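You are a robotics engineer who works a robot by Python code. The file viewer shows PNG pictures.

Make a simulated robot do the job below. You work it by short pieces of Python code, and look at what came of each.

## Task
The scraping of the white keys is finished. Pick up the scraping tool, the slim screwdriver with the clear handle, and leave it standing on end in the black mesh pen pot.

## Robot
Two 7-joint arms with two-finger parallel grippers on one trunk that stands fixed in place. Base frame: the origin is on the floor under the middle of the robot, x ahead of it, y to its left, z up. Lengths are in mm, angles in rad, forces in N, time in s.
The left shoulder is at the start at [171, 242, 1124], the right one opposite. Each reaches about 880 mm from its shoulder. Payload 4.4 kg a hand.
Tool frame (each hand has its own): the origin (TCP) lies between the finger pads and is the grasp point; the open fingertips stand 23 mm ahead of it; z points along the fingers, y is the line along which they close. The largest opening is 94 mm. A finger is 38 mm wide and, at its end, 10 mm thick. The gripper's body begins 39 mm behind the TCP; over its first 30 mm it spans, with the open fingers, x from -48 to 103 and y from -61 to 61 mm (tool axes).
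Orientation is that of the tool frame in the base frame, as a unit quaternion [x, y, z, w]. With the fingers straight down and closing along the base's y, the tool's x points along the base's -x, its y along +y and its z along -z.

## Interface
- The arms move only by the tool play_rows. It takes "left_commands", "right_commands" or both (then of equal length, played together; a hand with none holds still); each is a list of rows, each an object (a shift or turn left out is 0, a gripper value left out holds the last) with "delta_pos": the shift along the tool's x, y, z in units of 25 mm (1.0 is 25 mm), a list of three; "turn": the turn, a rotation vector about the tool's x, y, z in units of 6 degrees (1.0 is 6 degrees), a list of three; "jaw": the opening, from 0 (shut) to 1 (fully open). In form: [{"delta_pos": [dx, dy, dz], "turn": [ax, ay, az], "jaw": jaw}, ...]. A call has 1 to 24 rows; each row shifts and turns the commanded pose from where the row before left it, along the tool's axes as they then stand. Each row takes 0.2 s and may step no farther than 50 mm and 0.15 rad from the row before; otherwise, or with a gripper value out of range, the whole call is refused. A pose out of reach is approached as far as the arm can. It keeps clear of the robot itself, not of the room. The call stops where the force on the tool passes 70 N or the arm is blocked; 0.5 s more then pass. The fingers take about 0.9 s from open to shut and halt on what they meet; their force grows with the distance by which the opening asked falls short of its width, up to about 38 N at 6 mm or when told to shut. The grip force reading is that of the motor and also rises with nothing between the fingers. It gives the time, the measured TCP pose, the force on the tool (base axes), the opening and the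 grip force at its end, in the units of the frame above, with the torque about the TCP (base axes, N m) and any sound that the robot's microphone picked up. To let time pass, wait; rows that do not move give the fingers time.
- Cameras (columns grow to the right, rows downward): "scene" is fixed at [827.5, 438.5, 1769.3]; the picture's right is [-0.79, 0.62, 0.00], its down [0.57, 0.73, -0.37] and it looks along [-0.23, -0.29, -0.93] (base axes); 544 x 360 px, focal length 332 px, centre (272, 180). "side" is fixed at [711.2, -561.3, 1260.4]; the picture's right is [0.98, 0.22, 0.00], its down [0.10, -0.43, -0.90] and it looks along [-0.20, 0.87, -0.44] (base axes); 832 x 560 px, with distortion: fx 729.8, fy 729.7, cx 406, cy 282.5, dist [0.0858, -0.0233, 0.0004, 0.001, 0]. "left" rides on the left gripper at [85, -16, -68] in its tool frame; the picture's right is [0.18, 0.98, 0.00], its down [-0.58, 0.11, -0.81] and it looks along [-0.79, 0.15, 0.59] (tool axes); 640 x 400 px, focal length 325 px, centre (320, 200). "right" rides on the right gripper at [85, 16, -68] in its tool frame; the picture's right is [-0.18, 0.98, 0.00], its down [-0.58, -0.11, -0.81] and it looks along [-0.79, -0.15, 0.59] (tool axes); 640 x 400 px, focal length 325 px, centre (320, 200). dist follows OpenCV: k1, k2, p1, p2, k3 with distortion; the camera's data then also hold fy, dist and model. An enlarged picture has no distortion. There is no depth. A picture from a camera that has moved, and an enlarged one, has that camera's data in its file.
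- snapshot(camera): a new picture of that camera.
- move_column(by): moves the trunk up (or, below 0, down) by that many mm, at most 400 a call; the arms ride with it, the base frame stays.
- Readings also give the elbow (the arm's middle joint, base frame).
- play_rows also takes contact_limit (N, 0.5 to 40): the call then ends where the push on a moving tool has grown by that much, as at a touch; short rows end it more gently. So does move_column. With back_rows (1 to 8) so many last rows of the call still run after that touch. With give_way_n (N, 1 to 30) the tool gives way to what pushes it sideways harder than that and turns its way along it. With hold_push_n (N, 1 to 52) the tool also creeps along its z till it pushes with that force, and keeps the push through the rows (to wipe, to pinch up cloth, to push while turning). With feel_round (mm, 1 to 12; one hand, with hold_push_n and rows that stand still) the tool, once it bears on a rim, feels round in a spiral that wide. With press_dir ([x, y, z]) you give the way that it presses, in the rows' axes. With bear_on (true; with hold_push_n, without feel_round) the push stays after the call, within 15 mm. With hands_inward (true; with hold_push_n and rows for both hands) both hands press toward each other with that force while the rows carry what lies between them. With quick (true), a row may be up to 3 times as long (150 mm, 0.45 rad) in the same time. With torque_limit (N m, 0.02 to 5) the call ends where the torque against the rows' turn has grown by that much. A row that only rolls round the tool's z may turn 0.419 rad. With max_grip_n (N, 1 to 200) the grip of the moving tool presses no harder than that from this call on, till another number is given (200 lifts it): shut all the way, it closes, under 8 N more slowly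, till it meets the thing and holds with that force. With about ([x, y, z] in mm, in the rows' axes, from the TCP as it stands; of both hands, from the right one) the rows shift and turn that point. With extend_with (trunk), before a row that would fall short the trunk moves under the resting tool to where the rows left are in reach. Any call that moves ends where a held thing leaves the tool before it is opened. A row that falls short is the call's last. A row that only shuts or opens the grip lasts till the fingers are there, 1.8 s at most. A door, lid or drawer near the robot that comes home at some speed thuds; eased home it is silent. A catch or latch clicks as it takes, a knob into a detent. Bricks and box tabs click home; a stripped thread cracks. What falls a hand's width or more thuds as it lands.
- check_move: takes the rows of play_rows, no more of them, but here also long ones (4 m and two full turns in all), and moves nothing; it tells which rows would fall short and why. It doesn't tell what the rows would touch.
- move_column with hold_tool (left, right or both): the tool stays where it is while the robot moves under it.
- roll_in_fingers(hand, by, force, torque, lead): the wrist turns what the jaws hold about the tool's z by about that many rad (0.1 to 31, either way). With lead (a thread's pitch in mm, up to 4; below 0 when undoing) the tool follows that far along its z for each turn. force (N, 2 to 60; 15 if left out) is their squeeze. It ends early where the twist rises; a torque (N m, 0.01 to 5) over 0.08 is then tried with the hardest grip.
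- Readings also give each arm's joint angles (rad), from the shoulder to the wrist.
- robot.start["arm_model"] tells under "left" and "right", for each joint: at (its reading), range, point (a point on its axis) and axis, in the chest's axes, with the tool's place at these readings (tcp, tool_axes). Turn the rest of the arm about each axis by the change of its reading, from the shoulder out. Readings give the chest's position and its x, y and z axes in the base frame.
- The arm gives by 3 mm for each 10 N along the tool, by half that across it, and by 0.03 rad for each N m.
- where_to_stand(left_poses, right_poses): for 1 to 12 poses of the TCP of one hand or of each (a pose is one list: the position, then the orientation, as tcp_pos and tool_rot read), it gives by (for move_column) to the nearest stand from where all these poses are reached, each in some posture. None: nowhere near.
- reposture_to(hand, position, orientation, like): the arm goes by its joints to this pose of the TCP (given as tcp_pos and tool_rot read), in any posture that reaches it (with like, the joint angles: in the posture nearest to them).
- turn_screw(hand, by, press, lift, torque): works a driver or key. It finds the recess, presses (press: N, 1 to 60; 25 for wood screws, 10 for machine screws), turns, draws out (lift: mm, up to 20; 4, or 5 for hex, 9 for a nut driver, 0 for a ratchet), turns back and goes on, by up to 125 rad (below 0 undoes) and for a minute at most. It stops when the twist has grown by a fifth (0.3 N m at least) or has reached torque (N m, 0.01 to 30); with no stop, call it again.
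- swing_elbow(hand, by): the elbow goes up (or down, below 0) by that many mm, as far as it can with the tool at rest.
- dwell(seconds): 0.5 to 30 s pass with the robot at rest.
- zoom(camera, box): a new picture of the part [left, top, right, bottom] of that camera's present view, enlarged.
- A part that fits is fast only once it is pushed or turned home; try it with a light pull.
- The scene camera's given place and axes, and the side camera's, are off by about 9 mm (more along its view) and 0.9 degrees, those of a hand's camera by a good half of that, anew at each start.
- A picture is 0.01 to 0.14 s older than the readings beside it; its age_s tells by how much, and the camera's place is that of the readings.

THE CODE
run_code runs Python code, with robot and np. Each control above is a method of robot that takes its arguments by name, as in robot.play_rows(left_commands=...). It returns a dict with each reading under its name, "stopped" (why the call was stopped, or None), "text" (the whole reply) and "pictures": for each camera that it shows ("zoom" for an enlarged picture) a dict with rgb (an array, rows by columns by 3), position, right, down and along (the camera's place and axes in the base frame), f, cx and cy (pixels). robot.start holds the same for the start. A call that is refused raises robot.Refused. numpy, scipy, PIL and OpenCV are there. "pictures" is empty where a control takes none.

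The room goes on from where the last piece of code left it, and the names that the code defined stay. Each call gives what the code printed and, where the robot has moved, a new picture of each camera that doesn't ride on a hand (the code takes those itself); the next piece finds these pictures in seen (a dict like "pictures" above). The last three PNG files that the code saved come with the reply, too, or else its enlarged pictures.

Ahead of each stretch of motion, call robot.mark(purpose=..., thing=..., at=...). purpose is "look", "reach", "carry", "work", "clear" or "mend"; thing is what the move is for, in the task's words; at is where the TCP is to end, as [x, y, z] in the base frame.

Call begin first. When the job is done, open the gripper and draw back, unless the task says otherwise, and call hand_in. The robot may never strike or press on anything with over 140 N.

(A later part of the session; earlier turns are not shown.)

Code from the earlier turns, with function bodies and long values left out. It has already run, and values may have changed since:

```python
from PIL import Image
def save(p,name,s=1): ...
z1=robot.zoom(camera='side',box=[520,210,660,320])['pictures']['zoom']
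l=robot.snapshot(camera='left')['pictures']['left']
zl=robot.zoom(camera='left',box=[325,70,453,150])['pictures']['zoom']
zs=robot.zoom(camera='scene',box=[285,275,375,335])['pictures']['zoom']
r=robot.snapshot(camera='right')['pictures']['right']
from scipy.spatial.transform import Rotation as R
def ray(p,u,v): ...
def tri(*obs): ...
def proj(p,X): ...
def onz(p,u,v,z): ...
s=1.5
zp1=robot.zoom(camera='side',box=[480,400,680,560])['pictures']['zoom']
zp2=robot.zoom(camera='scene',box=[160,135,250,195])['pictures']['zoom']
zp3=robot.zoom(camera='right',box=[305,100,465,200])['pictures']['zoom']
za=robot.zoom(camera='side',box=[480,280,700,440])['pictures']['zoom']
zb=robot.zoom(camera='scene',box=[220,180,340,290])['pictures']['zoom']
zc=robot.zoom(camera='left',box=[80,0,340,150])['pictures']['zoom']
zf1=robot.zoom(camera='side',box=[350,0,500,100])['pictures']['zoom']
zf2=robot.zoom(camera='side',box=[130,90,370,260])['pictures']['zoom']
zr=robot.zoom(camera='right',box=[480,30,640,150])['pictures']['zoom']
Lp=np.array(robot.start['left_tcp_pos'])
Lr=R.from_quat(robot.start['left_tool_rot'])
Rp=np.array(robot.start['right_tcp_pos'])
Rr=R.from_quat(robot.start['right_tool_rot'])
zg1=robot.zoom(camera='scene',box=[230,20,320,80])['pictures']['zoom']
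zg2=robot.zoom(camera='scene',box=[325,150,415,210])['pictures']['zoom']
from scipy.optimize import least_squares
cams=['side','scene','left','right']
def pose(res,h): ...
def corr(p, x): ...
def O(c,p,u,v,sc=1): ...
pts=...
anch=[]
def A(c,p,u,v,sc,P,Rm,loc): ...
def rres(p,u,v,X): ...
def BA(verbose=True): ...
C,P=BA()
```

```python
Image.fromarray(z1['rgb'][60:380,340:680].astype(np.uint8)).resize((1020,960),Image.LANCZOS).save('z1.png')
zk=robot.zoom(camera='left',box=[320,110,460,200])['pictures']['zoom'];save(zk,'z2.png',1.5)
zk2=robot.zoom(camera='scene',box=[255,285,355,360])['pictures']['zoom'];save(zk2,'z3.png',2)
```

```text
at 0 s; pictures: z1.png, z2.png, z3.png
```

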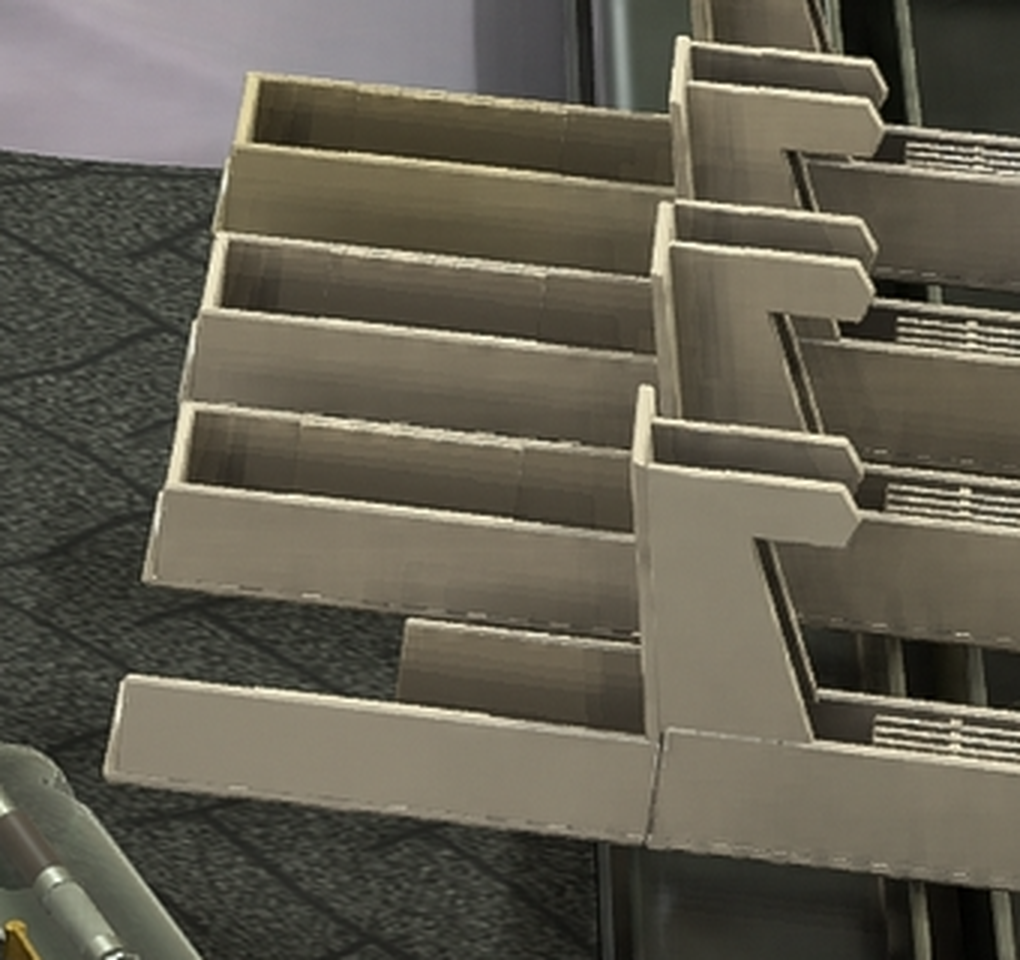

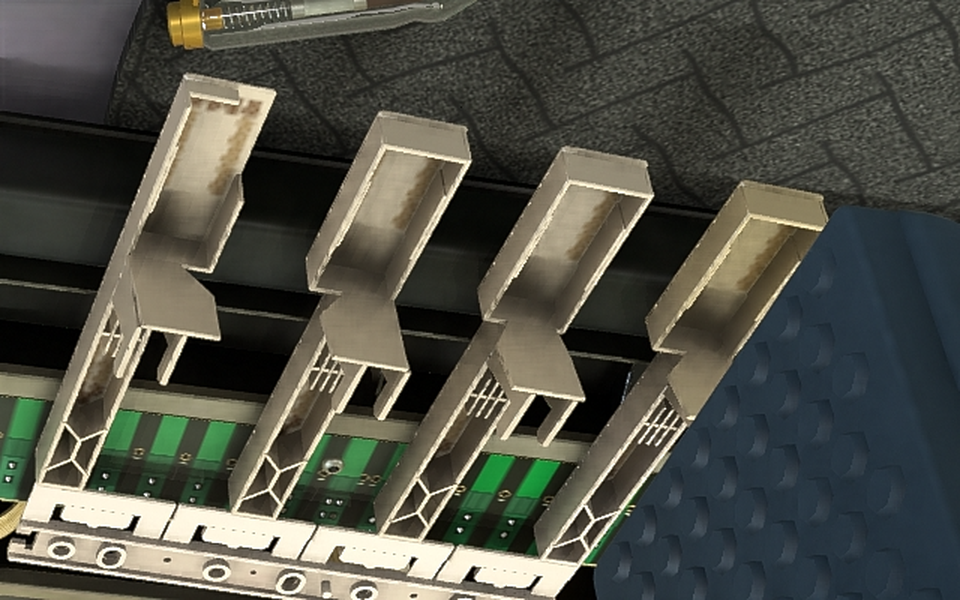

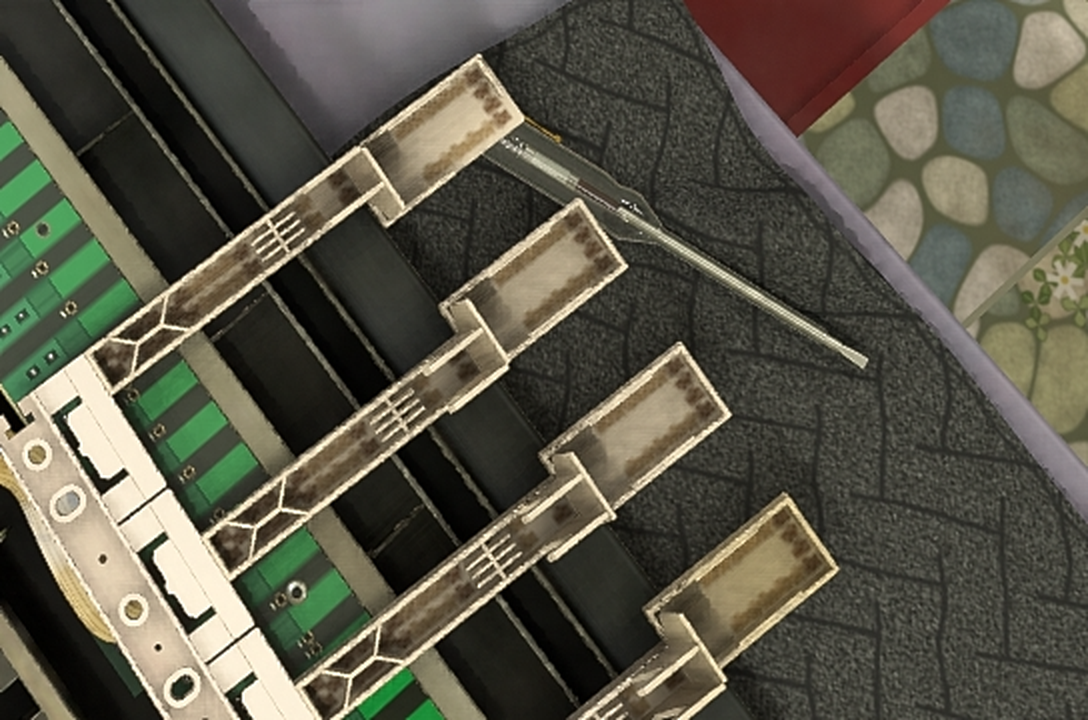

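```python
def S(u,v): return ('side',z1,340+u/3,60+v/3)
pts['key1a']=[S(122,678),O('left',zk,188,93,s),O('scene',zk2,479,56,2)]
pts['key2a']=[S(165,491),O('left',zk,384,146,s),O('scene',zk2,581,200,2)]
pts['key2b']=[S(183,404),O('left',zk,470,162,s),O('scene',zk2,626,267,2)]
pts['key3a']=[S(200,311),O('left',zk,567,181,s),O('scene',zk2,681,343,2)]
pts['key3b']=[S(217,234),O('left',zk,653,195,s),O('scene',zk2,731,413,2)]
pts['key4a']=[S(235,146),O('left',zk,748,214,s),O('scene',zk2,787,494,2)]
pts['key4b']=[S(248,74),O('scene',zk2,838,568,2)]
pts['hook1']=[S(645,386),O('left',zk,219,338,s),O('scene',zk2,389,226,2)]
pts['hook2']=[S(664,203),O('left',zk,408,370,s),O('scene',zk2,506,366,2)]
pts['hook3']=[S(682,38),O('left',zk,584,400,s),O('scene',zk2,611,517,2)]
pts['neck']=[O('side',z1,328,315),O('left',zl,490,281,s),O('scene',zs,293,312,s)]
pts['matc']=[O('side',z1,141,407),O('scene',zs,285,50,s),O('left',l,723,136,2)]
pts['matd']=[O('side',z1,193,95),O('left',l,1035,186,2)]
pts['scr1']=pts['scr1'][1:]
C,P=BA()
u=P['tip']-P['cap'];print(np.linalg.norm(u));u/=np.linalg.norm(u);print(u)
n=np.cross(u,[0,0,1]);n/=np.linalg.norm(n)
for k in P:
    if k[:3] in('key','hoo','nec','mat'):
        d=P[k]-P['tip'];print(k,'along',round(d@u,1),'normal',round(d@n,1),'z',round(P[k][2],1))
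```

```text
side [-5.4  3.9  1.6] [ 0.26 -0.75 -0.36]
scene [10.7  7.1 -3.7] [0.16 0.18 0.31]
left [ 0.7 -4.1 -9.8] [-0.12  0.12  0.3 ]
right [-0.2  0.7 -5. ] [ 0.26 -0.35 -0.09]
tip [691.4 583.7 765.1] [0.6, 0.6, 0.2]
cap [741.3 450.2 761.6] [0.1, 0.1]
clip [721.4 481.8 762.8] [0.7, 0.6, 0.8]
key1a [728.1 449.4 804.8] [1.0, 1.5, 0.5]
key2a [731.5 496.7 806.1] [0.6, 0.7, 0.4]
key3a [733.9 542.4 806.8] [0.3, 0.4, 0.3]
rim [728.7 -47.3 840.4] [0.7, 0.8, 0.7]
base [727.4 -47.1 751.7] [0.7, 0.6]
drvtip [796.6  15.2 752. ] [0.1, 0.3, 0.3]
pb [691.2 364.7 755.1] [0.7, 0.7, 0.4]
pr [712.8 348.5 755. ] [0.7, 0.2, 0.6]
glue [752.4 301.9 759.2] [0.3, 0.6, 0.5, 0.2]
redplug [685.1 133.2 782.9] [1.0, 0.5, 0.2, 1.0]
mark [710.  178.5 783.7] [0.2, 0.7, 0.2, 0.2]
20V [726.2 165.3 773.1] [0.4, 0.5, 0.5, 0.2]
scr1 [858.8 -38.  750.5] [0.3, 0.3]
hole [528.6 408.6 438.5] [0.1, 0.1]
key2b [732.8 518.1 806.4] [0.3, 0.3, 0.1]
key3b [734.9 564.4 806.5] [0.4, 0.2, 0.4]
key4a [736.4 589.1 806.8] [0.4, 0.3, 0.4]
key4b [737.6 611.2 806.4] [0.2, 0.2]
hook1 [776.2 468.2 832.1] [2.6, 0.9, 3.1]
hook2 [776.6 514.9 833.4] [0.3, 0.1, 0.3]
hook3 [778.8 560.5 833.8] [0.1, 0.3, 0.3]
neck [715.2 521.  762.7] [0.2, 0.4, 0.4]
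matc [663.2 459.5 754.1] [0.4, 0.8, 1.2]
matd [660.5 709.6 756.4] [1.5, 2.0]
[('side', [-1.5, 0.1]), ('side', [1.0, 0.2]), ('side', [0.4, -0.2]), ('side', [-0.0, -0.1]), ('side', [0.7, -0.1]), ('side', [-0.5, 0.4]), ('scene', [-0.1, -0.7]), ('scene', [0.0, -1.4]), ('scene', [0.3, 1.0]), ('scene', [0.2, 0.5]), ('scene', [0.6, 0.2]), ('left', [-0.9, 0.1]), ('left', [0.2, 0.0]), ('left', [-1.0, -0.4]), ('left', [0.7, -0.4]), ('right', [0.4, -0.7]), ('right', [-0.0, 0.4]), ('right', [0.6, -0.2]), ('right', [-0.1, 0.1])]
142.59493830665573
[-0.35036073  0.93629738  0.02438375]
key1a along -137.7 normal -12.7 z 804.8
key2a along -94.5 normal 7.1 z 806.1
key3a along -52.6 normal 25.3 z 806.8
key2b along -75.0 normal 15.8 z 806.4
key3b along -32.4 normal 34.0 z 806.5
key4a along -9.7 normal 44.1 z 806.8
key4b along 10.5 normal 52.9 z 806.4
hook1 along -136.3 normal 39.0 z 832.1
hook2 along -92.7 normal 55.7 z 833.4
hook3 along -50.7 normal 73.8 z 833.8
neck along -67.2 normal 0.3 z 762.7
matc along -106.8 normal -70.0 z 754.1
matd along 128.5 normal 15.2 z 756.4
at 0 s; pictures: none, as the robot has not moved
```

```python
from scipy.spatial.transform import Slerp
def frame(x,z):
    x=np.array(x,float);z=np.array(z,float);z/=np.linalg.norm(z);x-=z*(x@z);x/=np.linalg.norm(x)
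    return R.from_matrix(np.array([x,np.cross(z,x),z]).T)
def rows_from(p0,r0,wps,jaws=None):
    out=[];p,rr=np.array(p0,float),r0
    for i,(q,rq) in enumerate(wps):
        d=rr.inv().apply(np.array(q)-p)/25;t=(rr.inv()*rq).as_rotvec()/np.radians(6)
        row={'delta_pos':[float(a) for a in d],'turn':[float(a) for a in t]}
        if jaws is not None and jaws[i] is not None: row['jaw']=float(jaws[i])
        out.append(row);p,rr=np.array(q,float),rq
    return out
uh=u.copy();uh[2]=0;uh/=np.linalg.norm(uh);Z=np.array([0,0,1.])
th=np.radians(15)
Rg=frame(uh*np.cos(th)-Z*np.sin(th),-uh*np.sin(th)-Z*np.cos(th))
corner=P['tip']-2*uh;corner[2]=757
Pg=corner-Rg.apply([18.5,0,23]);print(Pg)
def relpose(psi,lean,capxy=(728,-47)):
    h=np.array([np.cos(psi),np.sin(psi),0]);ph=th+lean
    Rr_=frame(h*np.sin(ph)+Z*np.cos(ph),h*np.cos(ph)-Z*np.sin(ph))
    caploc=Rg.inv().apply(P['cap']-Pg)
    return np.array([*capxy,755])-Rr_.apply(caploc),Rr_
# own IK model
am=robot.start['arm_model']['left'];CP=np.array(robot.start['chest position']);CA=np.array(robot.start['chest axes']).T
def fk(q,full=False):
    Rm=np.eye(3);t=np.zeros(3);J=[]
    for i in range(7):
        a=np.array(am['axis'][i]);pt=np.array(am['point'][i]);Ri=R.from_rotvec(a/np.linalg.norm(a)*(q[i]-am['at'][i])).as_matrix()
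        J.append(CP+CA@(Rm@pt+t))
        t=t+Rm@(pt-Ri@pt);Rm=Rm@Ri
    p=CP+CA@(Rm@np.array(am['tcp'])+t);Ro=R.from_matrix(CA@Rm@np.array(am['tool_axes']).T)
    return (p,Ro,J) if full else (p,Ro)
rng=np.array(am['range'])
def ik(p,Ro,q0):
    def f(q):
        a,b=fk(q);return np.concatenate([(a-p),300*(b.inv()*Ro).as_rotvec(),2*(q-q0)])
    so=least_squares(f,np.clip(q0,rng[:,0]+1e-3,rng[:,1]-1e-3),bounds=(rng[:,0],rng[:,1]));return so.x,np.linalg.norm(so.fun[:6])
def track(q,p0,r0,p1,r1,n=10):
    sl=Slerp([0,1],R.concatenate([r0,r1]))
    for t in np.linspace(0,1,n+1)[1:]:
        q,e=ik(p0+(p1-p0)*t,sl(t),q)
    return q,e
q0=np.array(am['at']);print(fk(q0)[0])
qg,e=track(q0,Lp,Lr,Pg,Rg);print('pick',qg.round(2),e,fk(qg,True)[2][3])
for psi in (20,0,-20,-40):
    pr,rr=relpose(np.radians(psi),np.radians(18))
    q,e=track(qg,Pg,Rg,pr+[0,0,120],rr);q2,e2=track(q,pr+[0,0,120],rr,pr,rr,3)
    print(psi,pr.round(0),np.degrees((Rg.inv()*rr).magnitude()).round(0),q.round(2),round(e,1),q2.round(2),round(e2,1),fk(q2,True)[2][3].round(0),fk(q2,True)[2][5].round(0))
    sl=Slerp([0,1],R.concatenate([Rg,rr]))
    w=[(Pg+[0,0,100],Rg),(Pg,Rg),(Pg+[-50,0,120],Rg),((Pg+pr)/2+[-30,0,180],sl(.5)),(pr+[0,0,120],rr),(pr,rr)]
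    print(robot.check_move(left_commands=rows_from(Lp,Lr,w))['text'])
```

```text
[696.24164292 570.7121184  784.00444634]
[ 508.6724  365.3    1116.8768]
pick [ 0.86  1.17 -0.37  1.05  1.47 -1.39 -1.34] 0.013491489860728794 [343.48745658 549.42565634 991.07466987]
20 [745. -41. 884.] 111.0 [ 1.77  0.5  -1.21  1.62  0.43 -1.81 -1.47] 0.0 [ 1.63  0.44 -1.33  1.52  0.29 -1.69 -1.37] 0.0 [ 540.  248. 1018.] [618. -87. 972.]
every row is in reach
0 [746. -47. 884.] 125.0 [ 1.7   0.58 -1.14  1.73  0.39 -1.55 -1.71] 0.0 [ 1.55  0.53 -1.26  1.63  0.22 -1.42 -1.61] 0.0 [ 530.  289. 1002.] [611. -47. 972.]
every row is in reach
-20 [745. -53. 884.] 140.0 [ 1.61  0.65 -1.06  1.79  0.46 -1.25 -1.99] 0.0 [ 1.45  0.59 -1.15  1.69  0.25 -1.11 -1.92] 0.0 [514. 324. 981.] [618.  -7. 972.]
every row is in reach
-40 [742. -59. 884.] 156.0 [ 1.55  0.7  -0.99  1.78  0.68 -0.97 -2.37] 0.0 [ 1.38  0.63 -1.05  1.68  0.48 -0.82 -2.35] 0.0 [501. 347. 967.] [638.  29. 972.]
every row is in reach
at 0 s; pictures: scene, side
```

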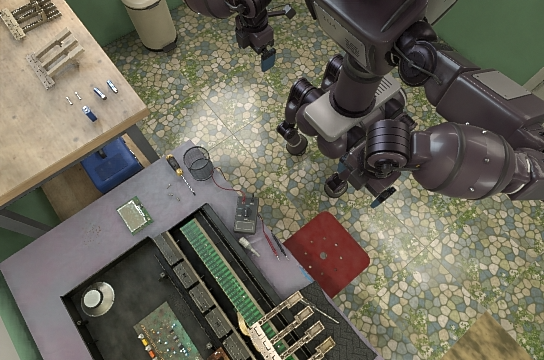

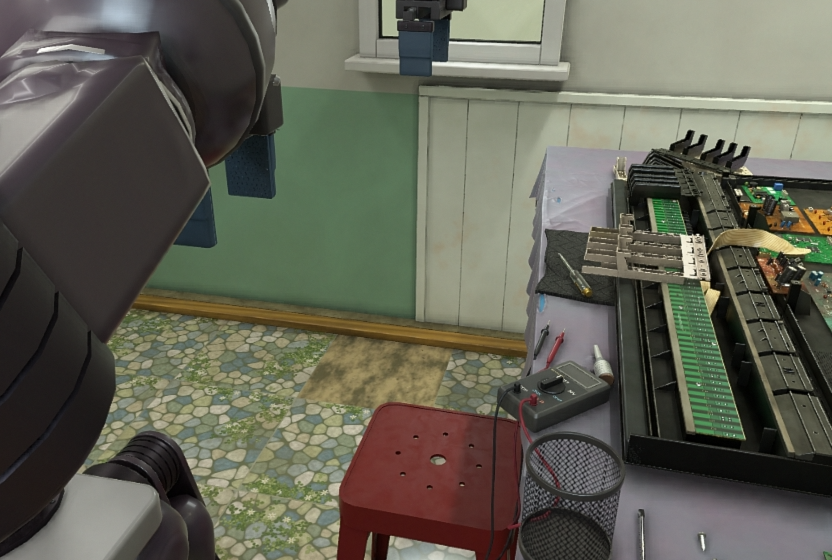

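```python
def bez(ctrl,t):
    c=[np.array(a,float) for a in ctrl]
    while len(c)>1: c=[c[i]*(1-t)+c[i+1]*t for i in range(len(c)-1)]
    return c[0]
def ease(n,a=0.25,b=0.3):
    tt=(np.arange(2000)+.5)/2000;v=np.minimum(1,np.minimum(tt/a if a else 1,(1-tt)/b if b else 1))
    c=np.concatenate([[0],np.cumsum(v)]);c/=c[-1]
    return np.interp(np.arange(1,n+1)/n,np.linspace(0,1,2001),c)
def curve(ctrl,ss):
    T=np.linspace(0,1,400);Q=np.array([bez(ctrl,t) for t in T]);L=np.concatenate([[0],np.cumsum(np.linalg.norm(np.diff(Q,axis=0),axis=1))])
    return [bez(ctrl,np.interp(x*L[-1],L,T)) for x in ss]
def stats(rows): return max(np.linalg.norm(r_['delta_pos'])*25 for r_ in rows),max(np.linalg.norm(r_['turn'])*np.radians(6) for r_ in rows)
pre=Pg+[0,0,55]
ss=ease(15);ps=curve([Lp,pre+[-10,-10,150],pre],ss)
sl=Slerp([0,1],R.concatenate([Lr,Rg]))
w=[(p,sl(min(1,x/0.95))) for p,x in zip(ps,ss)]
jw=[1-(1-22/94)*min(1,(i+1)/10) for i in range(15)]
rows=rows_from(Lp,Lr,w,jw);print(stats(rows))
print(robot.check_move(left_commands=rows)['text'])
robot.mark(purpose='reach',thing='slim screwdriver with the clear handle',at=[float(a) for a in Pg])
res=robot.play_rows(left_commands=rows);print(res['text'])
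cmdp,cmdr=pre.copy(),Rg
l2=robot.snapshot(camera='left')['pictures']['left'];save(l2,'l.png',2)
zz=robot.zoom(camera='side',box=[490,150,680,320])['pictures']['zoom'];save(zz,'z1.png')
```

```text
(np.float64(37.73138605323225), np.float64(0.1197270698580577))
every row is in reach
clock: 3.5
left_tcp_pos: [695.9, 571.0, 839.8]
left_tool_rot: [0.566, 0.814, -0.074, 0.105]
left_force: [0.2, -0.3, 0.6]
left_ft_torque: [0.01, -0.03, 0.02]
left_opening: 21.9
left_grasp_force: 0.0
left_joint angles: [0.885, 1.237, -0.354, 1.127, 1.506, -1.466, -1.286]
left_elbow: [341.6, 560.5, 1015.1]
right_tcp_pos: [450.3, -90.0, 1080.6]
right_tool_rot: [0.0, 1.0, 0.001, 0.0]
right_force: [0.3, -0.2, -0.1]
right_ft_torque: [0.01, 0.0, -0.02]
right_opening: 94.2
right_grasp_force: 0.0
right_joint angles: [1.738, 0.951, -0.806, 2.391, 1.841, -1.859, 1.854]
right_elbow: [513.3, -414.6, 1136.5]
left joints allow a turn about the tool's z of: [1.571, -4.189]
trunk travel left (down, up): [-139.0, 249.0]
chest position: [135.2, -0.1, 1131.2]
chest axes: [[0.917, 0.0, -0.399], [0.0, 1.0, 0.0], [0.399, 0.0, 0.917]]
at 4 s; pictures: scene, side, l.png, z1.png
```

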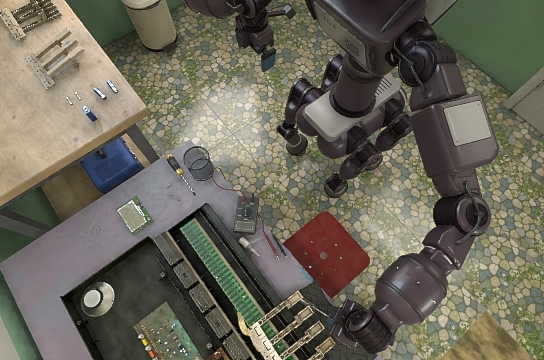

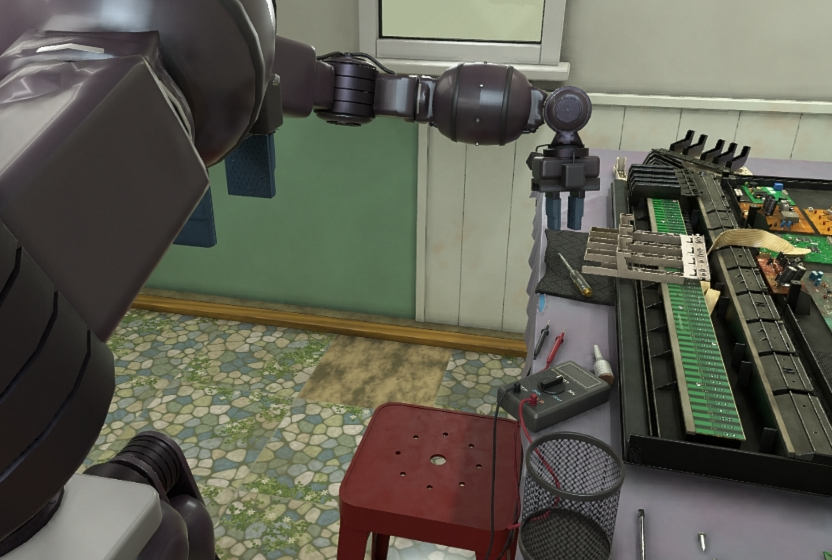

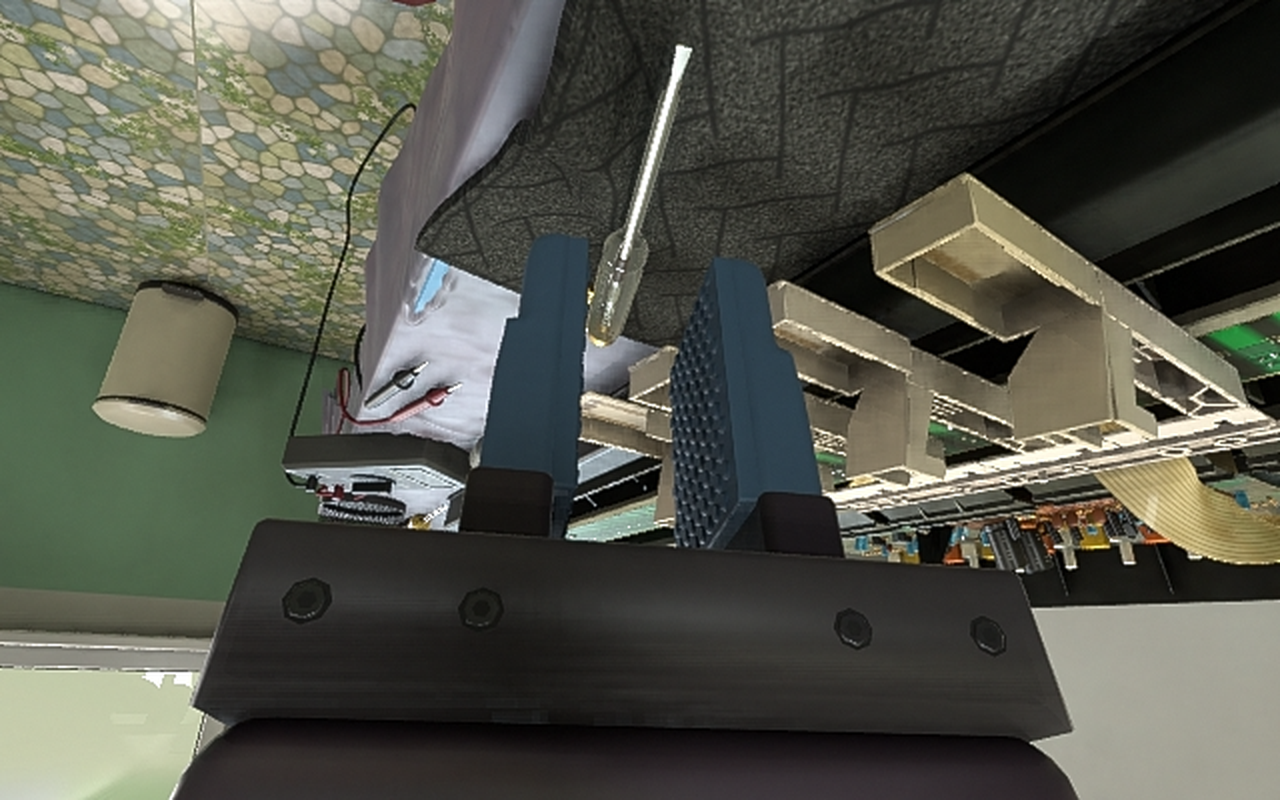

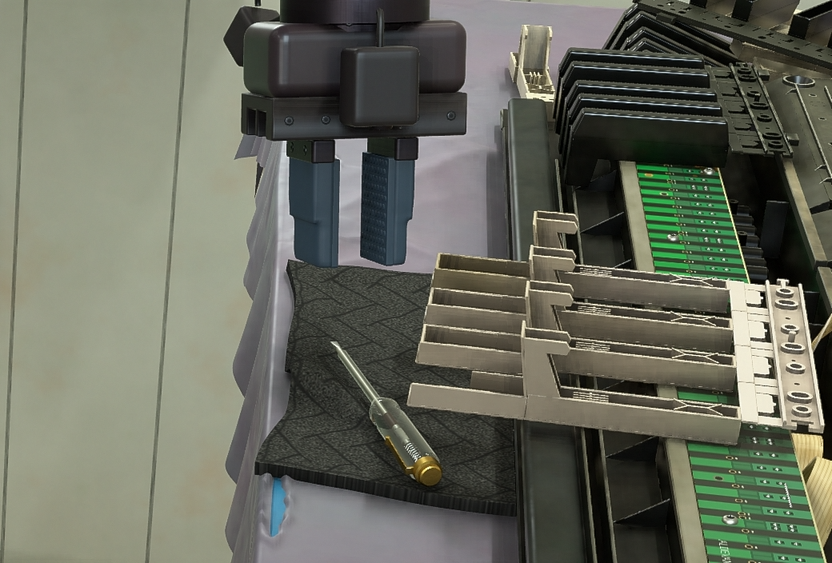

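```python
p2,r2=pose(res,'left')
for k in ('tip','neck','cap','key4a','key4b','key3b','matc','pb','pr'): print(k,(2*proj(corr(l2,C['left']),P[k])).round(0))
for y in (-11,11): print((2*proj(corr(l2,C['left']),p2+r2.apply([18.5,y,23]))).round(0),proj(corr(zz,C['side']),p2+r2.apply([-18.5,y,23])).round(0),proj(corr(zz,C['side']),p2+r2.apply([18.5,y,23])).round(0))
zl2=robot.zoom(camera='left',box=[190,10,480,190])['pictures']['zoom'];save(zl2,'z2.png',2)
zz2=robot.zoom(camera='side',box=[530,190,630,290])['pictures']['zoom'];save(zz2,'z3.png',1.5)
```

```text
tip [664.  40.]
neck [619. 227.]
cap [591. 336.]
key4a [856. 271.]
key4b [956. 215.]
key3b [770. 316.]
matc [403. 245.]
pb [420. 362.]
pr [455. 383.]
[593. 230.] [345. 264.] [321. 255.]
[712. 248.] [390. 262.] [364. 253.]
at 4 s; pictures: z2.png, z3.png
```

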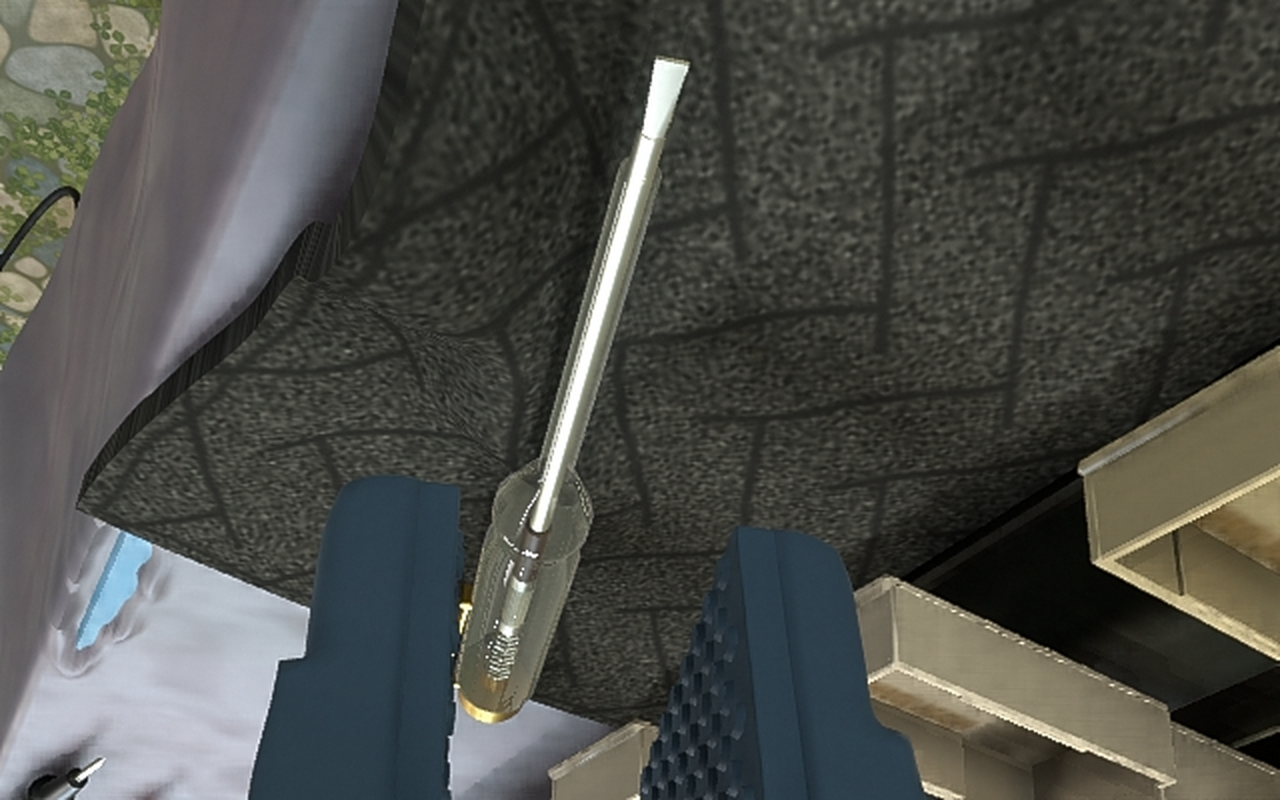

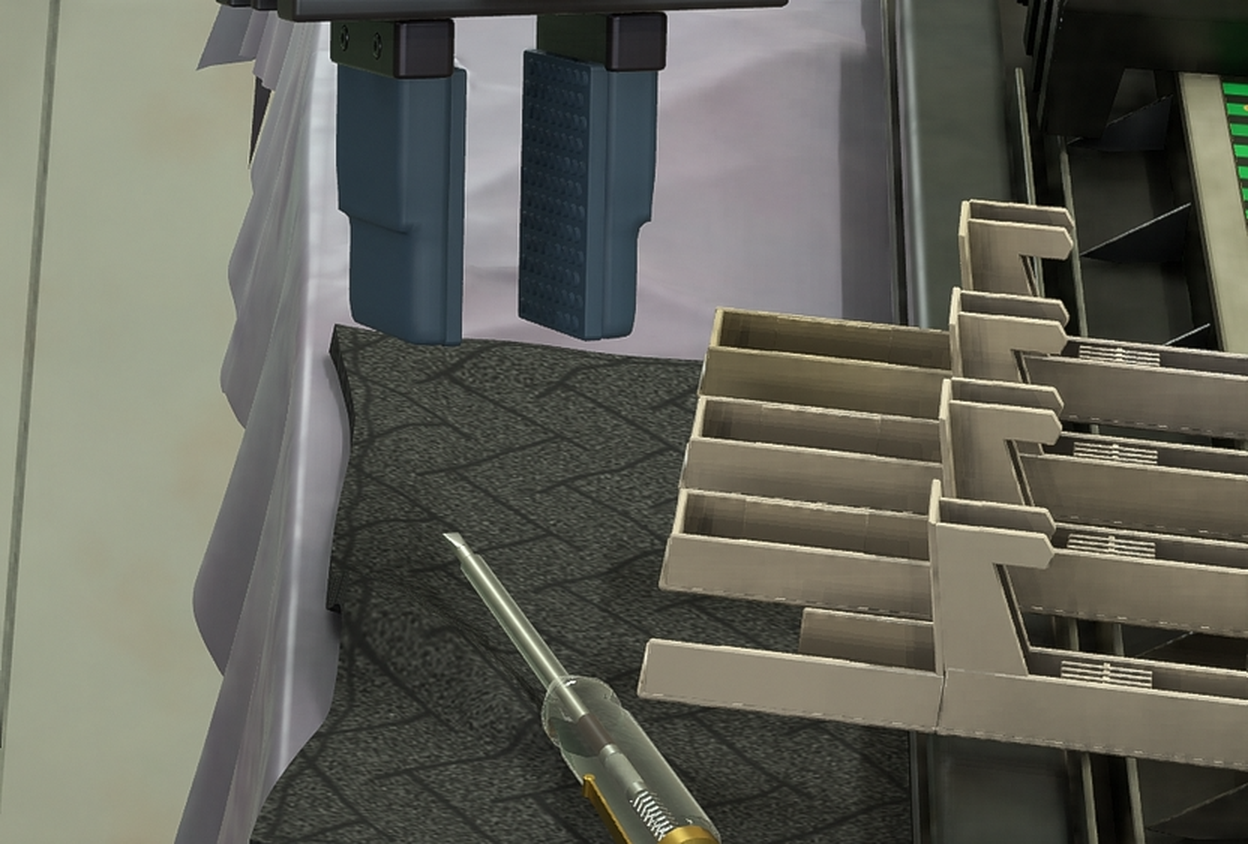

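```python
pts['tip'].append(O('left',zl2,672,61,2))
pts['neck'].append(O('left',zl2,557,468,2))
pts['key4b'].append(O('left',l2,973,223,2))
pts['key4a'].append(O('left',zl2,1096,563,2))
pts['key3b'].append(O('left',zl2,895,667,2))
pts['matc'].append(O('left',zl2,78,507,2))
pts['pb'].append(O('left',zl2,103,759,2))
pts['pr'].append(O('left',l2,461,384,2))
pts['hook3'].append(O('left',l2,906,468,2))
A('left',zl2,460,487,2,p2,r2,[18,-11.5,23]);A('left',zl2,737,528,2,p2,r2,[18,11.5,23])
A('side',zz2,461,344,s,p2,r2,[-18,-11.5,23]);A('side',zz2,586,339,s,p2,r2,[-18,11.5,23]);A('side',zz2,519,317,s,p2,r2,[18,11.5,23])
C,P=BA()
for k in ('tip','neck','cap'): print(k,r2.inv().apply(P[k]-p2).round(1))
```

```text
side [-7.6  2.8  0.5] [ 0.18 -0.5  -0.65]
scene [11.8  2.1 -6.7] [-0.19  0.05  0.49]
left [  0.   -5.4 -10.5] [-0.59  0.19  0.37]
right [-0.2  0.2 -4.9] [ 0.   -0.34  0.04]
tip [694.6 585.2 765.8] [0.6, 0.5, 0.2, 0.2]
cap [744.4 451.1 762.7] [0.1, 0.1]
clip [724.5 482.8 763.7] [0.7, 0.6, 0.8]
key1a [730.9 450.1 805.9] [1.0, 1.6, 0.5]
key2a [734.3 497.7 807.1] [0.5, 0.7, 0.4]
key3a [736.8 543.5 807.9] [0.4, 0.4, 0.3]
rim [730.3 -47.5 841.5] [0.7, 0.8, 0.8]
base [729.6 -47.  752.5] [0.6, 0.6]
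drvtip [799.1  15.4 753. ] [0.1, 0.2, 0.2]
pb [694.  365.4 755.9] [0.6, 0.9, 0.5, 0.1]
pr [715.6 349.1 756.1] [0.8, 0.3, 0.4, 0.3]
glue [755.2 302.4 760.3] [0.4, 0.6, 0.4, 0.3]
redplug [687.4 133.5 783.6] [1.0, 0.5, 0.3, 1.0]
mark [712.3 178.8 784.5] [0.2, 0.7, 0.2, 0.2]
20V [728.6 165.6 774.1] [0.4, 0.5, 0.4, 0.2]
scr1 [861.9 -38.1 751.4] [0.3, 0.3]
hole [533.  410.7 436.8] [0.2, 0.2]
key2b [735.7 519.1 807.4] [0.3, 0.3, 0.1]
key3b [738.  565.7 807.5] [0.3, 0.3, 0.5, 0.1]
key4a [739.6 590.9 807.4] [0.1, 0.4, 0.8, 0.5]
key4b [740.5 612.5 807.4] [0.3, 0.1, 0.3]
hook1 [779.  468.9 833.6] [2.7, 0.9, 3.2]
hook2 [779.5 515.8 834.8] [0.4, 0.1, 0.4]
hook3 [781.8 561.6 835.1] [0.0, 0.5, 0.4, 0.2]
neck [718.4 522.2 763.6] [0.3, 0.4, 0.5, 0.4]
matc [666.3 460.4 754.7] [0.3, 1.0, 1.4, 0.7]
matd [663.8 712.1 756.5] [1.4, 2.0]
[('side', [-2.0, 0.4]), ('side', [0.6, 0.3]), ('side', [-0.2, 0.2]), ('side', [0.0, -0.3]), ('side', [0.8, -0.4]), ('side', [-0.2, 0.2]), ('scene', [-0.1, -0.6]), ('scene', [-0.1, -1.5]), ('scene', [0.1, 0.7]), ('scene', [0.0, 0.3]), ('scene', [0.6, 0.3]), ('left', [-0.2, 0.6]), ('left', [0.4, 0.3]), ('left', [-0.3, -0.2]), ('left', [0.9, -0.5]), ('right', [0.2, -0.6]), ('right', [-0.0, 0.3]), ('right', [0.5, -0.3]), ('right', [-0.1, -0.1]), ('left', [0.7, -0.9]), ('left', [0.5, -1.1]), ('side', [0.2, -0.5]), ('side', [-1.1, -0.5]), ('side', [-0.4, -0.7])]
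tip [32.2  3.9 68.1]
neck [-32.4   4.3  87.4]
cap [-105.4    3.8  107.5]
at 4 s; pictures: none, as the robot has not moved
```

```python
import cv2
def gray(p): return cv2.cvtColor(np.asarray(p['rgb']).astype(np.uint8),cv2.COLOR_RGB2GRAY).astype(np.float32)
def warp(p,X):
    d=X-p['position'];z=d@p['along']
    U=(p['cx']+p['f']*(d@p['right'])/z-.5).astype(np.float32);V=(p['cy']+p['f']*(d@p['down'])/z-.5).astype(np.float32)
    return cv2.remap(gray(p),U,V,cv2.INTER_LINEAR)
zl3=robot.zoom(camera='left',box=[220,0,460,150])['pictures']['zoom']
va=corr(zl,C['left']);vb=corr(zl3,C['left']);vc=corr(zs,C['scene']);vd=corr(z1,C['side'])
xs=np.arange(660,740,.25);ys=np.arange(500,610,.25);XX,YY=np.meshgrid(xs,ys)
def nrm(a):
    a=cv2.GaussianBlur(a,(0,0),1.5);a=np.clip(a,0,110);a=a-cv2.GaussianBlur(a,(0,0),8);return a/np.sqrt(cv2.GaussianBlur(a*a,(0,0),12)+1)
zsw=np.arange(748,772,.5);sc=[]
for z in zsw:
    X=np.dstack([XX,YY,np.full_like(XX,z)]);I=[nrm(warp(v,X)) for v in (va,vb,vc)]
    sc.append(cv2.GaussianBlur(I[0]*I[1]+I[0]*I[2]+I[1]*I[2],(0,0),12)/3)
sc=np.array(sc);H=zsw[sc.argmax(0)];Q=sc.max(0)
print('     ',' '.join('%9d'%x for x in xs[20::24]))
for j in range(20,len(ys),24): print('%5d'%ys[j],' '.join('%5.1f/%.1f'%(H[j,i],Q[j,i]) for i in range(20,len(xs),24)))
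X=np.dstack([XX,YY,np.full_like(XX,756.5)])
Image.fromarray(np.clip(np.hstack([warp(v,X) for v in (va,vb,vc,vd)])*1.8,0,255).astype(np.uint8)).save('z1.png')
```

```text
665       671       677       683       689       695       701       707       713       719       725       731       737
  505 750.5/0.2 751.5/0.7 750.5/0.7 756.0/0.6 756.0/0.3 754.5/0.6 754.5/0.9 754.5/0.7 754.5/0.5 762.0/0.4 763.5/0.4 762.0/0.3 766.0/0.2
  511 766.5/0.2 751.0/0.5 750.5/0.8 756.0/0.7 756.0/0.5 755.0/0.4 754.5/0.5 754.5/0.4 771.5/0.3 764.0/0.3 763.5/0.3 761.5/0.2 752.0/0.1
  517 767.5/0.2 751.5/0.4 751.0/0.8 756.0/0.5 756.0/0.9 755.5/0.6 755.5/0.3 760.0/0.3 763.0/0.4 765.0/0.5 765.5/0.3 752.0/0.2 761.0/0.1
  523 749.5/0.2 751.5/0.4 751.0/0.6 756.5/0.4 756.5/0.5 756.0/0.6 756.0/0.3 760.5/0.4 763.5/0.6 765.0/0.7 765.0/0.2 750.0/0.2 754.5/0.1
  529 749.5/0.2 751.0/0.3 752.0/0.5 757.5/0.2 757.5/0.3 757.0/0.2 760.5/0.2 761.0/0.4 763.5/0.6 765.5/0.7 748.0/0.3 754.5/0.4 754.5/0.5
  535 748.0/0.3 751.5/0.3 755.0/0.4 751.0/0.2 764.0/0.1 764.0/0.1 762.5/0.3 762.0/0.4 766.0/0.8 765.5/0.4 771.5/0.1 754.5/0.4 754.5/0.8
  541 748.0/0.1 751.0/0.2 758.0/0.3 767.5/0.4 767.0/0.3 765.0/0.5 763.5/0.3 763.5/0.5 766.0/0.8 766.0/0.2 754.5/0.3 754.5/0.4 754.5/0.5
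  547 748.0/0.1 751.0/0.2 768.5/0.3 768.0/0.6 767.5/0.4 765.5/0.3 764.0/0.2 766.5/0.7 766.0/0.6 754.5/0.2 754.5/0.6 754.5/0.4 754.5/0.2
  553 755.5/0.2 751.0/0.2 768.5/0.5 768.0/0.6 767.0/0.3 767.0/0.2 764.5/0.4 766.5/0.8 766.0/0.3 754.5/0.3 754.5/0.4 754.5/0.4 754.5/0.2
  559 756.0/0.1 751.0/0.3 752.0/0.3 766.5/0.4 766.0/0.2 766.5/0.2 764.5/0.7 766.5/0.8 766.5/0.2 754.5/0.6 754.5/0.6 754.5/0.3 754.5/0.3
  565 752.0/0.1 751.0/0.4 762.0/0.3 763.5/0.2 763.0/0.2 765.0/0.3 766.5/0.8 766.0/0.5 755.0/0.4 754.5/0.7 754.5/0.6 754.5/0.4 755.0/0.4
  571 760.5/0.1 751.0/0.3 759.5/0.2 756.5/0.2 756.5/0.3 766.0/0.5 766.5/0.8 766.5/0.2 755.0/0.3 755.0/0.6 755.0/0.7 755.0/0.6 755.0/0.4
  577 748.0/0.1 751.0/0.3 757.5/0.2 757.0/0.5 756.0/0.5 766.5/0.9 766.5/0.7 750.5/0.2 755.0/0.5 755.0/0.6 755.0/0.8 755.0/0.8 755.0/0.4
  583 748.0/0.1 751.0/0.3 757.5/0.2 757.0/0.3 756.5/0.3 766.5/0.9 766.5/0.3 755.0/0.3 755.0/0.6 755.0/0.8 755.0/1.0 755.0/0.7 755.0/0.7
  589 767.5/0.1 751.5/0.3 757.5/0.2 757.5/0.3 756.5/0.3 755.5/0.3 755.5/0.3 755.0/0.3 755.0/0.8 755.0/0.9 755.0/0.8 755.0/0.6 755.0/0.5
  595 771.5/0.1 751.5/0.2 758.0/0.2 757.5/0.2 757.0/0.2 756.0/0.3 755.5/0.3 755.5/0.3 755.0/0.6 755.0/0.8 755.0/0.7 755.0/0.3 755.0/0.2
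  601 751.0/0.1 750.0/0.2 758.0/0.2 758.0/0.2 756.5/0.2 756.0/0.3 756.0/0.3 755.5/0.3 755.0/0.4 755.0/0.4 755.0/0.4 755.0/0.3 755.0/0.2
  607 750.0/0.0 753.0/0.1 758.0/0.2 757.5/0.3 756.5/0.2 756.0/0.2 755.5/0.3 755.5/0.3 755.0/0.1 759.5/0.1 765.0/0.1 755.0/0.2 755.0/0.1
at 4 s; pictures: z1.png
```

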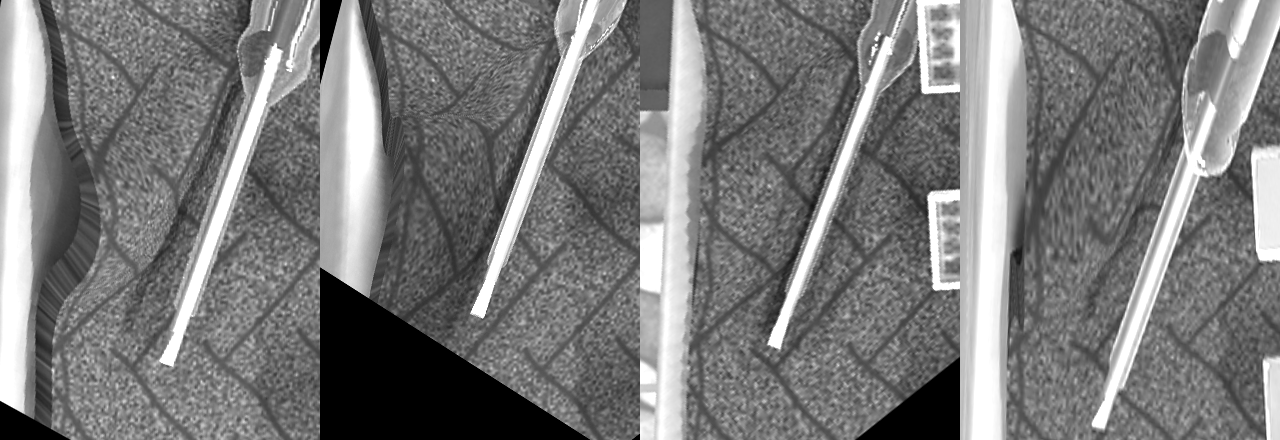

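```python
u=P['tip']-P['cap'];Ls=np.linalg.norm(u);u/=Ls;uh=u.copy();uh[2]=0;uh/=np.linalg.norm(uh)
corner=P['tip']-5*uh;corner[2]=757.0
Pg=corner-r2.apply([18.5,0,23]);print(Pg,Pg-p2)
ss=ease(10,0.15,0.3);ps=curve([p2,np.array([Pg[0],Pg[1],p2[2]-15]),Pg+[0,0,25],Pg],ss)
rows=rows_from(p2,r2,[(p,r2) for p in ps],[16/94]*10)
robot.mark(purpose='reach',thing='slim screwdriver with the clear handle',at=[float(a) for a in Pg])
res=robot.play_rows(left_commands=rows,contact_limit=4);print(res['text'])
l3=robot.zoom(camera='left',box=[200,60,440,260])['pictures']['zoom'];save(l3,'l.png',1.5)
zz3=robot.zoom(camera='side',box=[520,205,630,305])['pictures']['zoom'];save(zz3,'z1.png',1.5)
```

```text
[700.56521196 569.28351025 783.9552155 ] [  4.66521196  -1.71648975 -55.8447845 ]
clock: 6.5
left_tcp_pos: [700.3, 568.3, 783.7]
left_tool_rot: [0.567, 0.814, -0.075, 0.105]
left_force: [-0.3, 0.3, -0.3]
left_ft_torque: [-0.01, 0.0, -0.03]
left_opening: 16.2
left_grasp_force: 0.0
left_joint angles: [0.888, 1.152, -0.382, 1.028, 1.457, -1.398, -1.349]
left_elbow: [347.9, 547.0, 990.7]
right_tcp_pos: [450.3, -90.0, 1080.5]
right_tool_rot: [0.0, 1.0, 0.001, 0.0]
right_force: [-0.2, -0.1, 0.3]
right_ft_torque: [0.0, 0.0, 0.01]
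right_opening: 94.2
right_grasp_force: 0.2
right_joint angles: [1.738, 0.951, -0.806, 2.391, 1.841, -1.859, 1.854]
right_elbow: [513.3, -414.6, 1136.5]
left joints allow a turn about the tool's z of: [1.571, -4.363]
trunk travel left (down, up): [-139.0, 249.0]
chest position: [135.2, -0.1, 1131.1]
chest axes: [[0.9169, 0.0, -0.3992], [0.0, 1.0, 0.0], [0.3992, 0.0, 0.9169]]
at 7 s; pictures: scene, side, l.png, z1.png
```

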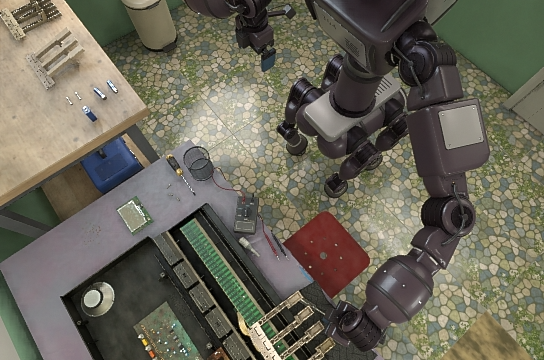

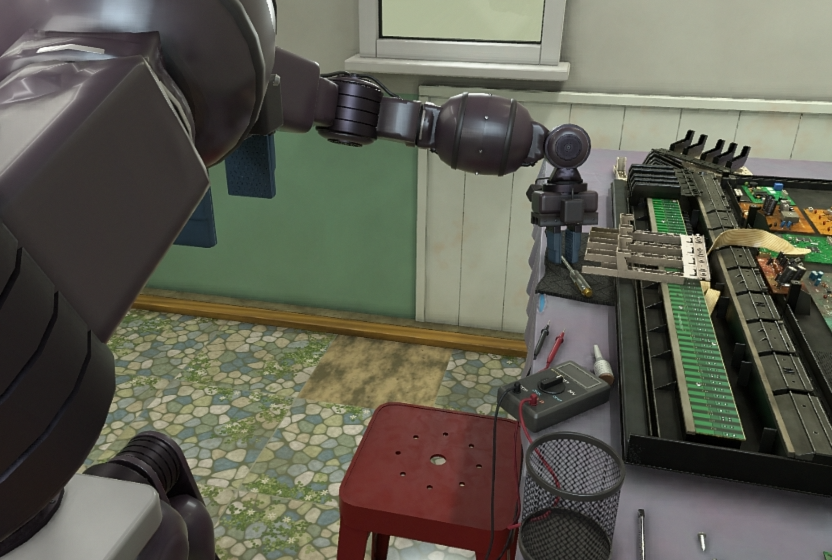

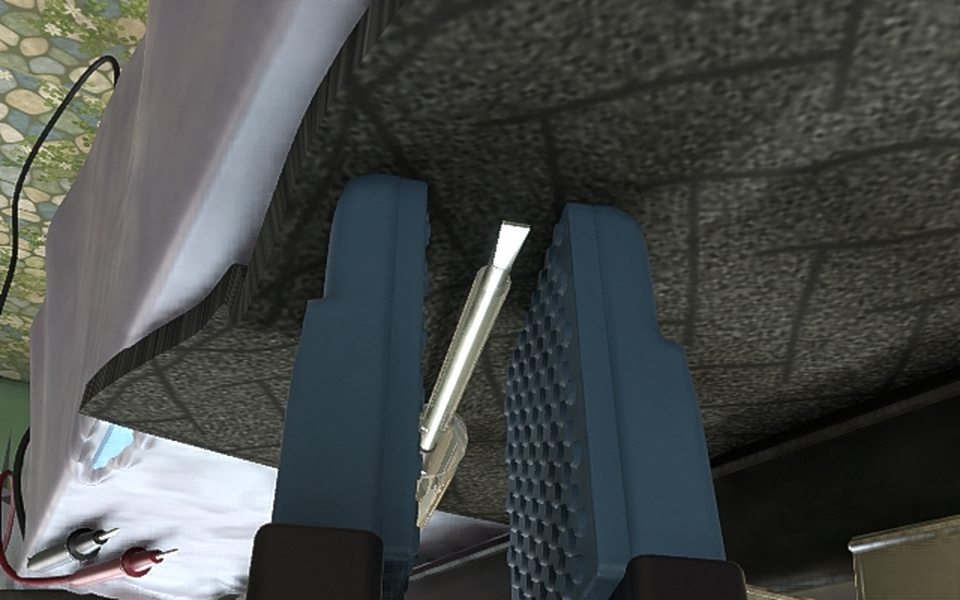

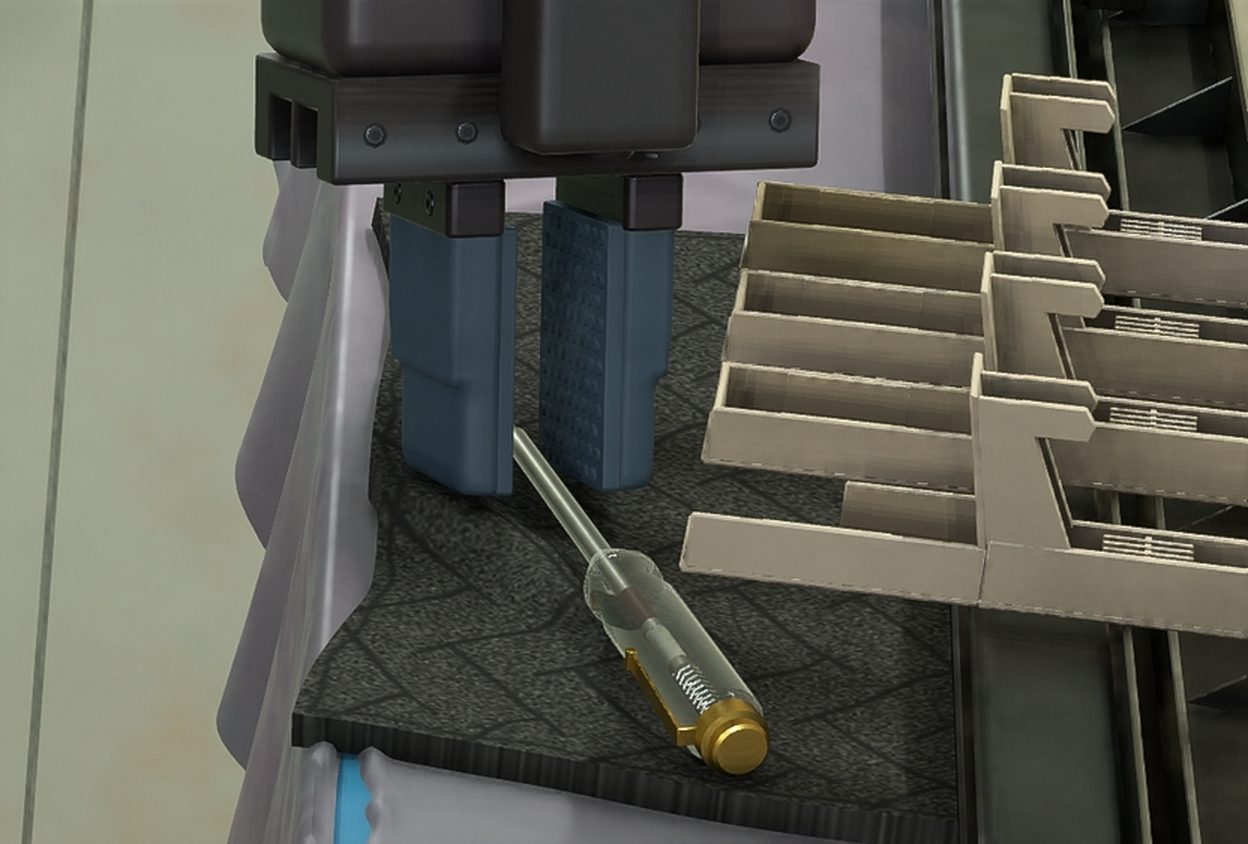

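```python
p3,r3=pose(res,'left')
print('pred tip px',1.5*proj(corr(l3,C['left']),P['tip']))
for k in ('tip','neck','cap'): print(k,r3.inv().apply(P[k]-p3).round(1))
res=robot.play_rows(left_commands=[{'jaw':0.0}]);print(res['text'])
l4=robot.zoom(camera='left',box=[200,60,440,260])['pictures']['zoom'];save(l4,'l.png',1.5)
zz4=robot.zoom(camera='side',box=[520,205,630,305])['pictures']['zoom'];save(zz4,'z1.png',1.5)
```

```text
pred tip px [516.21888523 226.95052002]
tip [21.9  0.6 12.8]
neck [-42.8   1.1  32.1]
cap [-115.7    0.8   52.4]
clock: 7.5
left_tcp_pos: [701.7, 569.9, 783.4]
left_tool_rot: [0.567, 0.814, -0.074, 0.105]
left_force: [0.3, 0.5, -0.1]
left_mean force: [-0.17, 0.16, 0.04]
left_ft_torque: [0.0, 0.0, -0.02]
left_opening: 3.5
left_grasp_force: 37.8
left_joint angles: [0.89, 1.152, -0.384, 1.023, 1.457, -1.4, -1.354]
left_elbow: [349.6, 546.8, 992.8]
right_tcp_pos: [450.4, -90.0, 1080.5]
right_tool_rot: [0.0, 1.0, 0.001, 0.0]
right_force: [-0.6, -0.5, -0.2]
right_mean force: [0.02, 0.11, -0.02]
right_ft_torque: [0.02, -0.03, 0.02]
right_opening: 94.2
right_grasp_force: 0.0
right_joint angles: [1.738, 0.951, -0.806, 2.391, 1.841, -1.859, 1.854]
right_elbow: [513.3, -414.6, 1136.5]
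left joints allow a turn about the tool's z of: [1.571, -4.363]
trunk travel left (down, up): [-139.0, 249.0]
chest position: [135.3, -0.1, 1131.1]
chest axes: [[0.9169, 0.0, -0.3992], [0.0, 1.0, 0.0], [0.3992, 0.0, 0.9169]]
at 8 s; pictures: scene, side, l.png, z1.png
```

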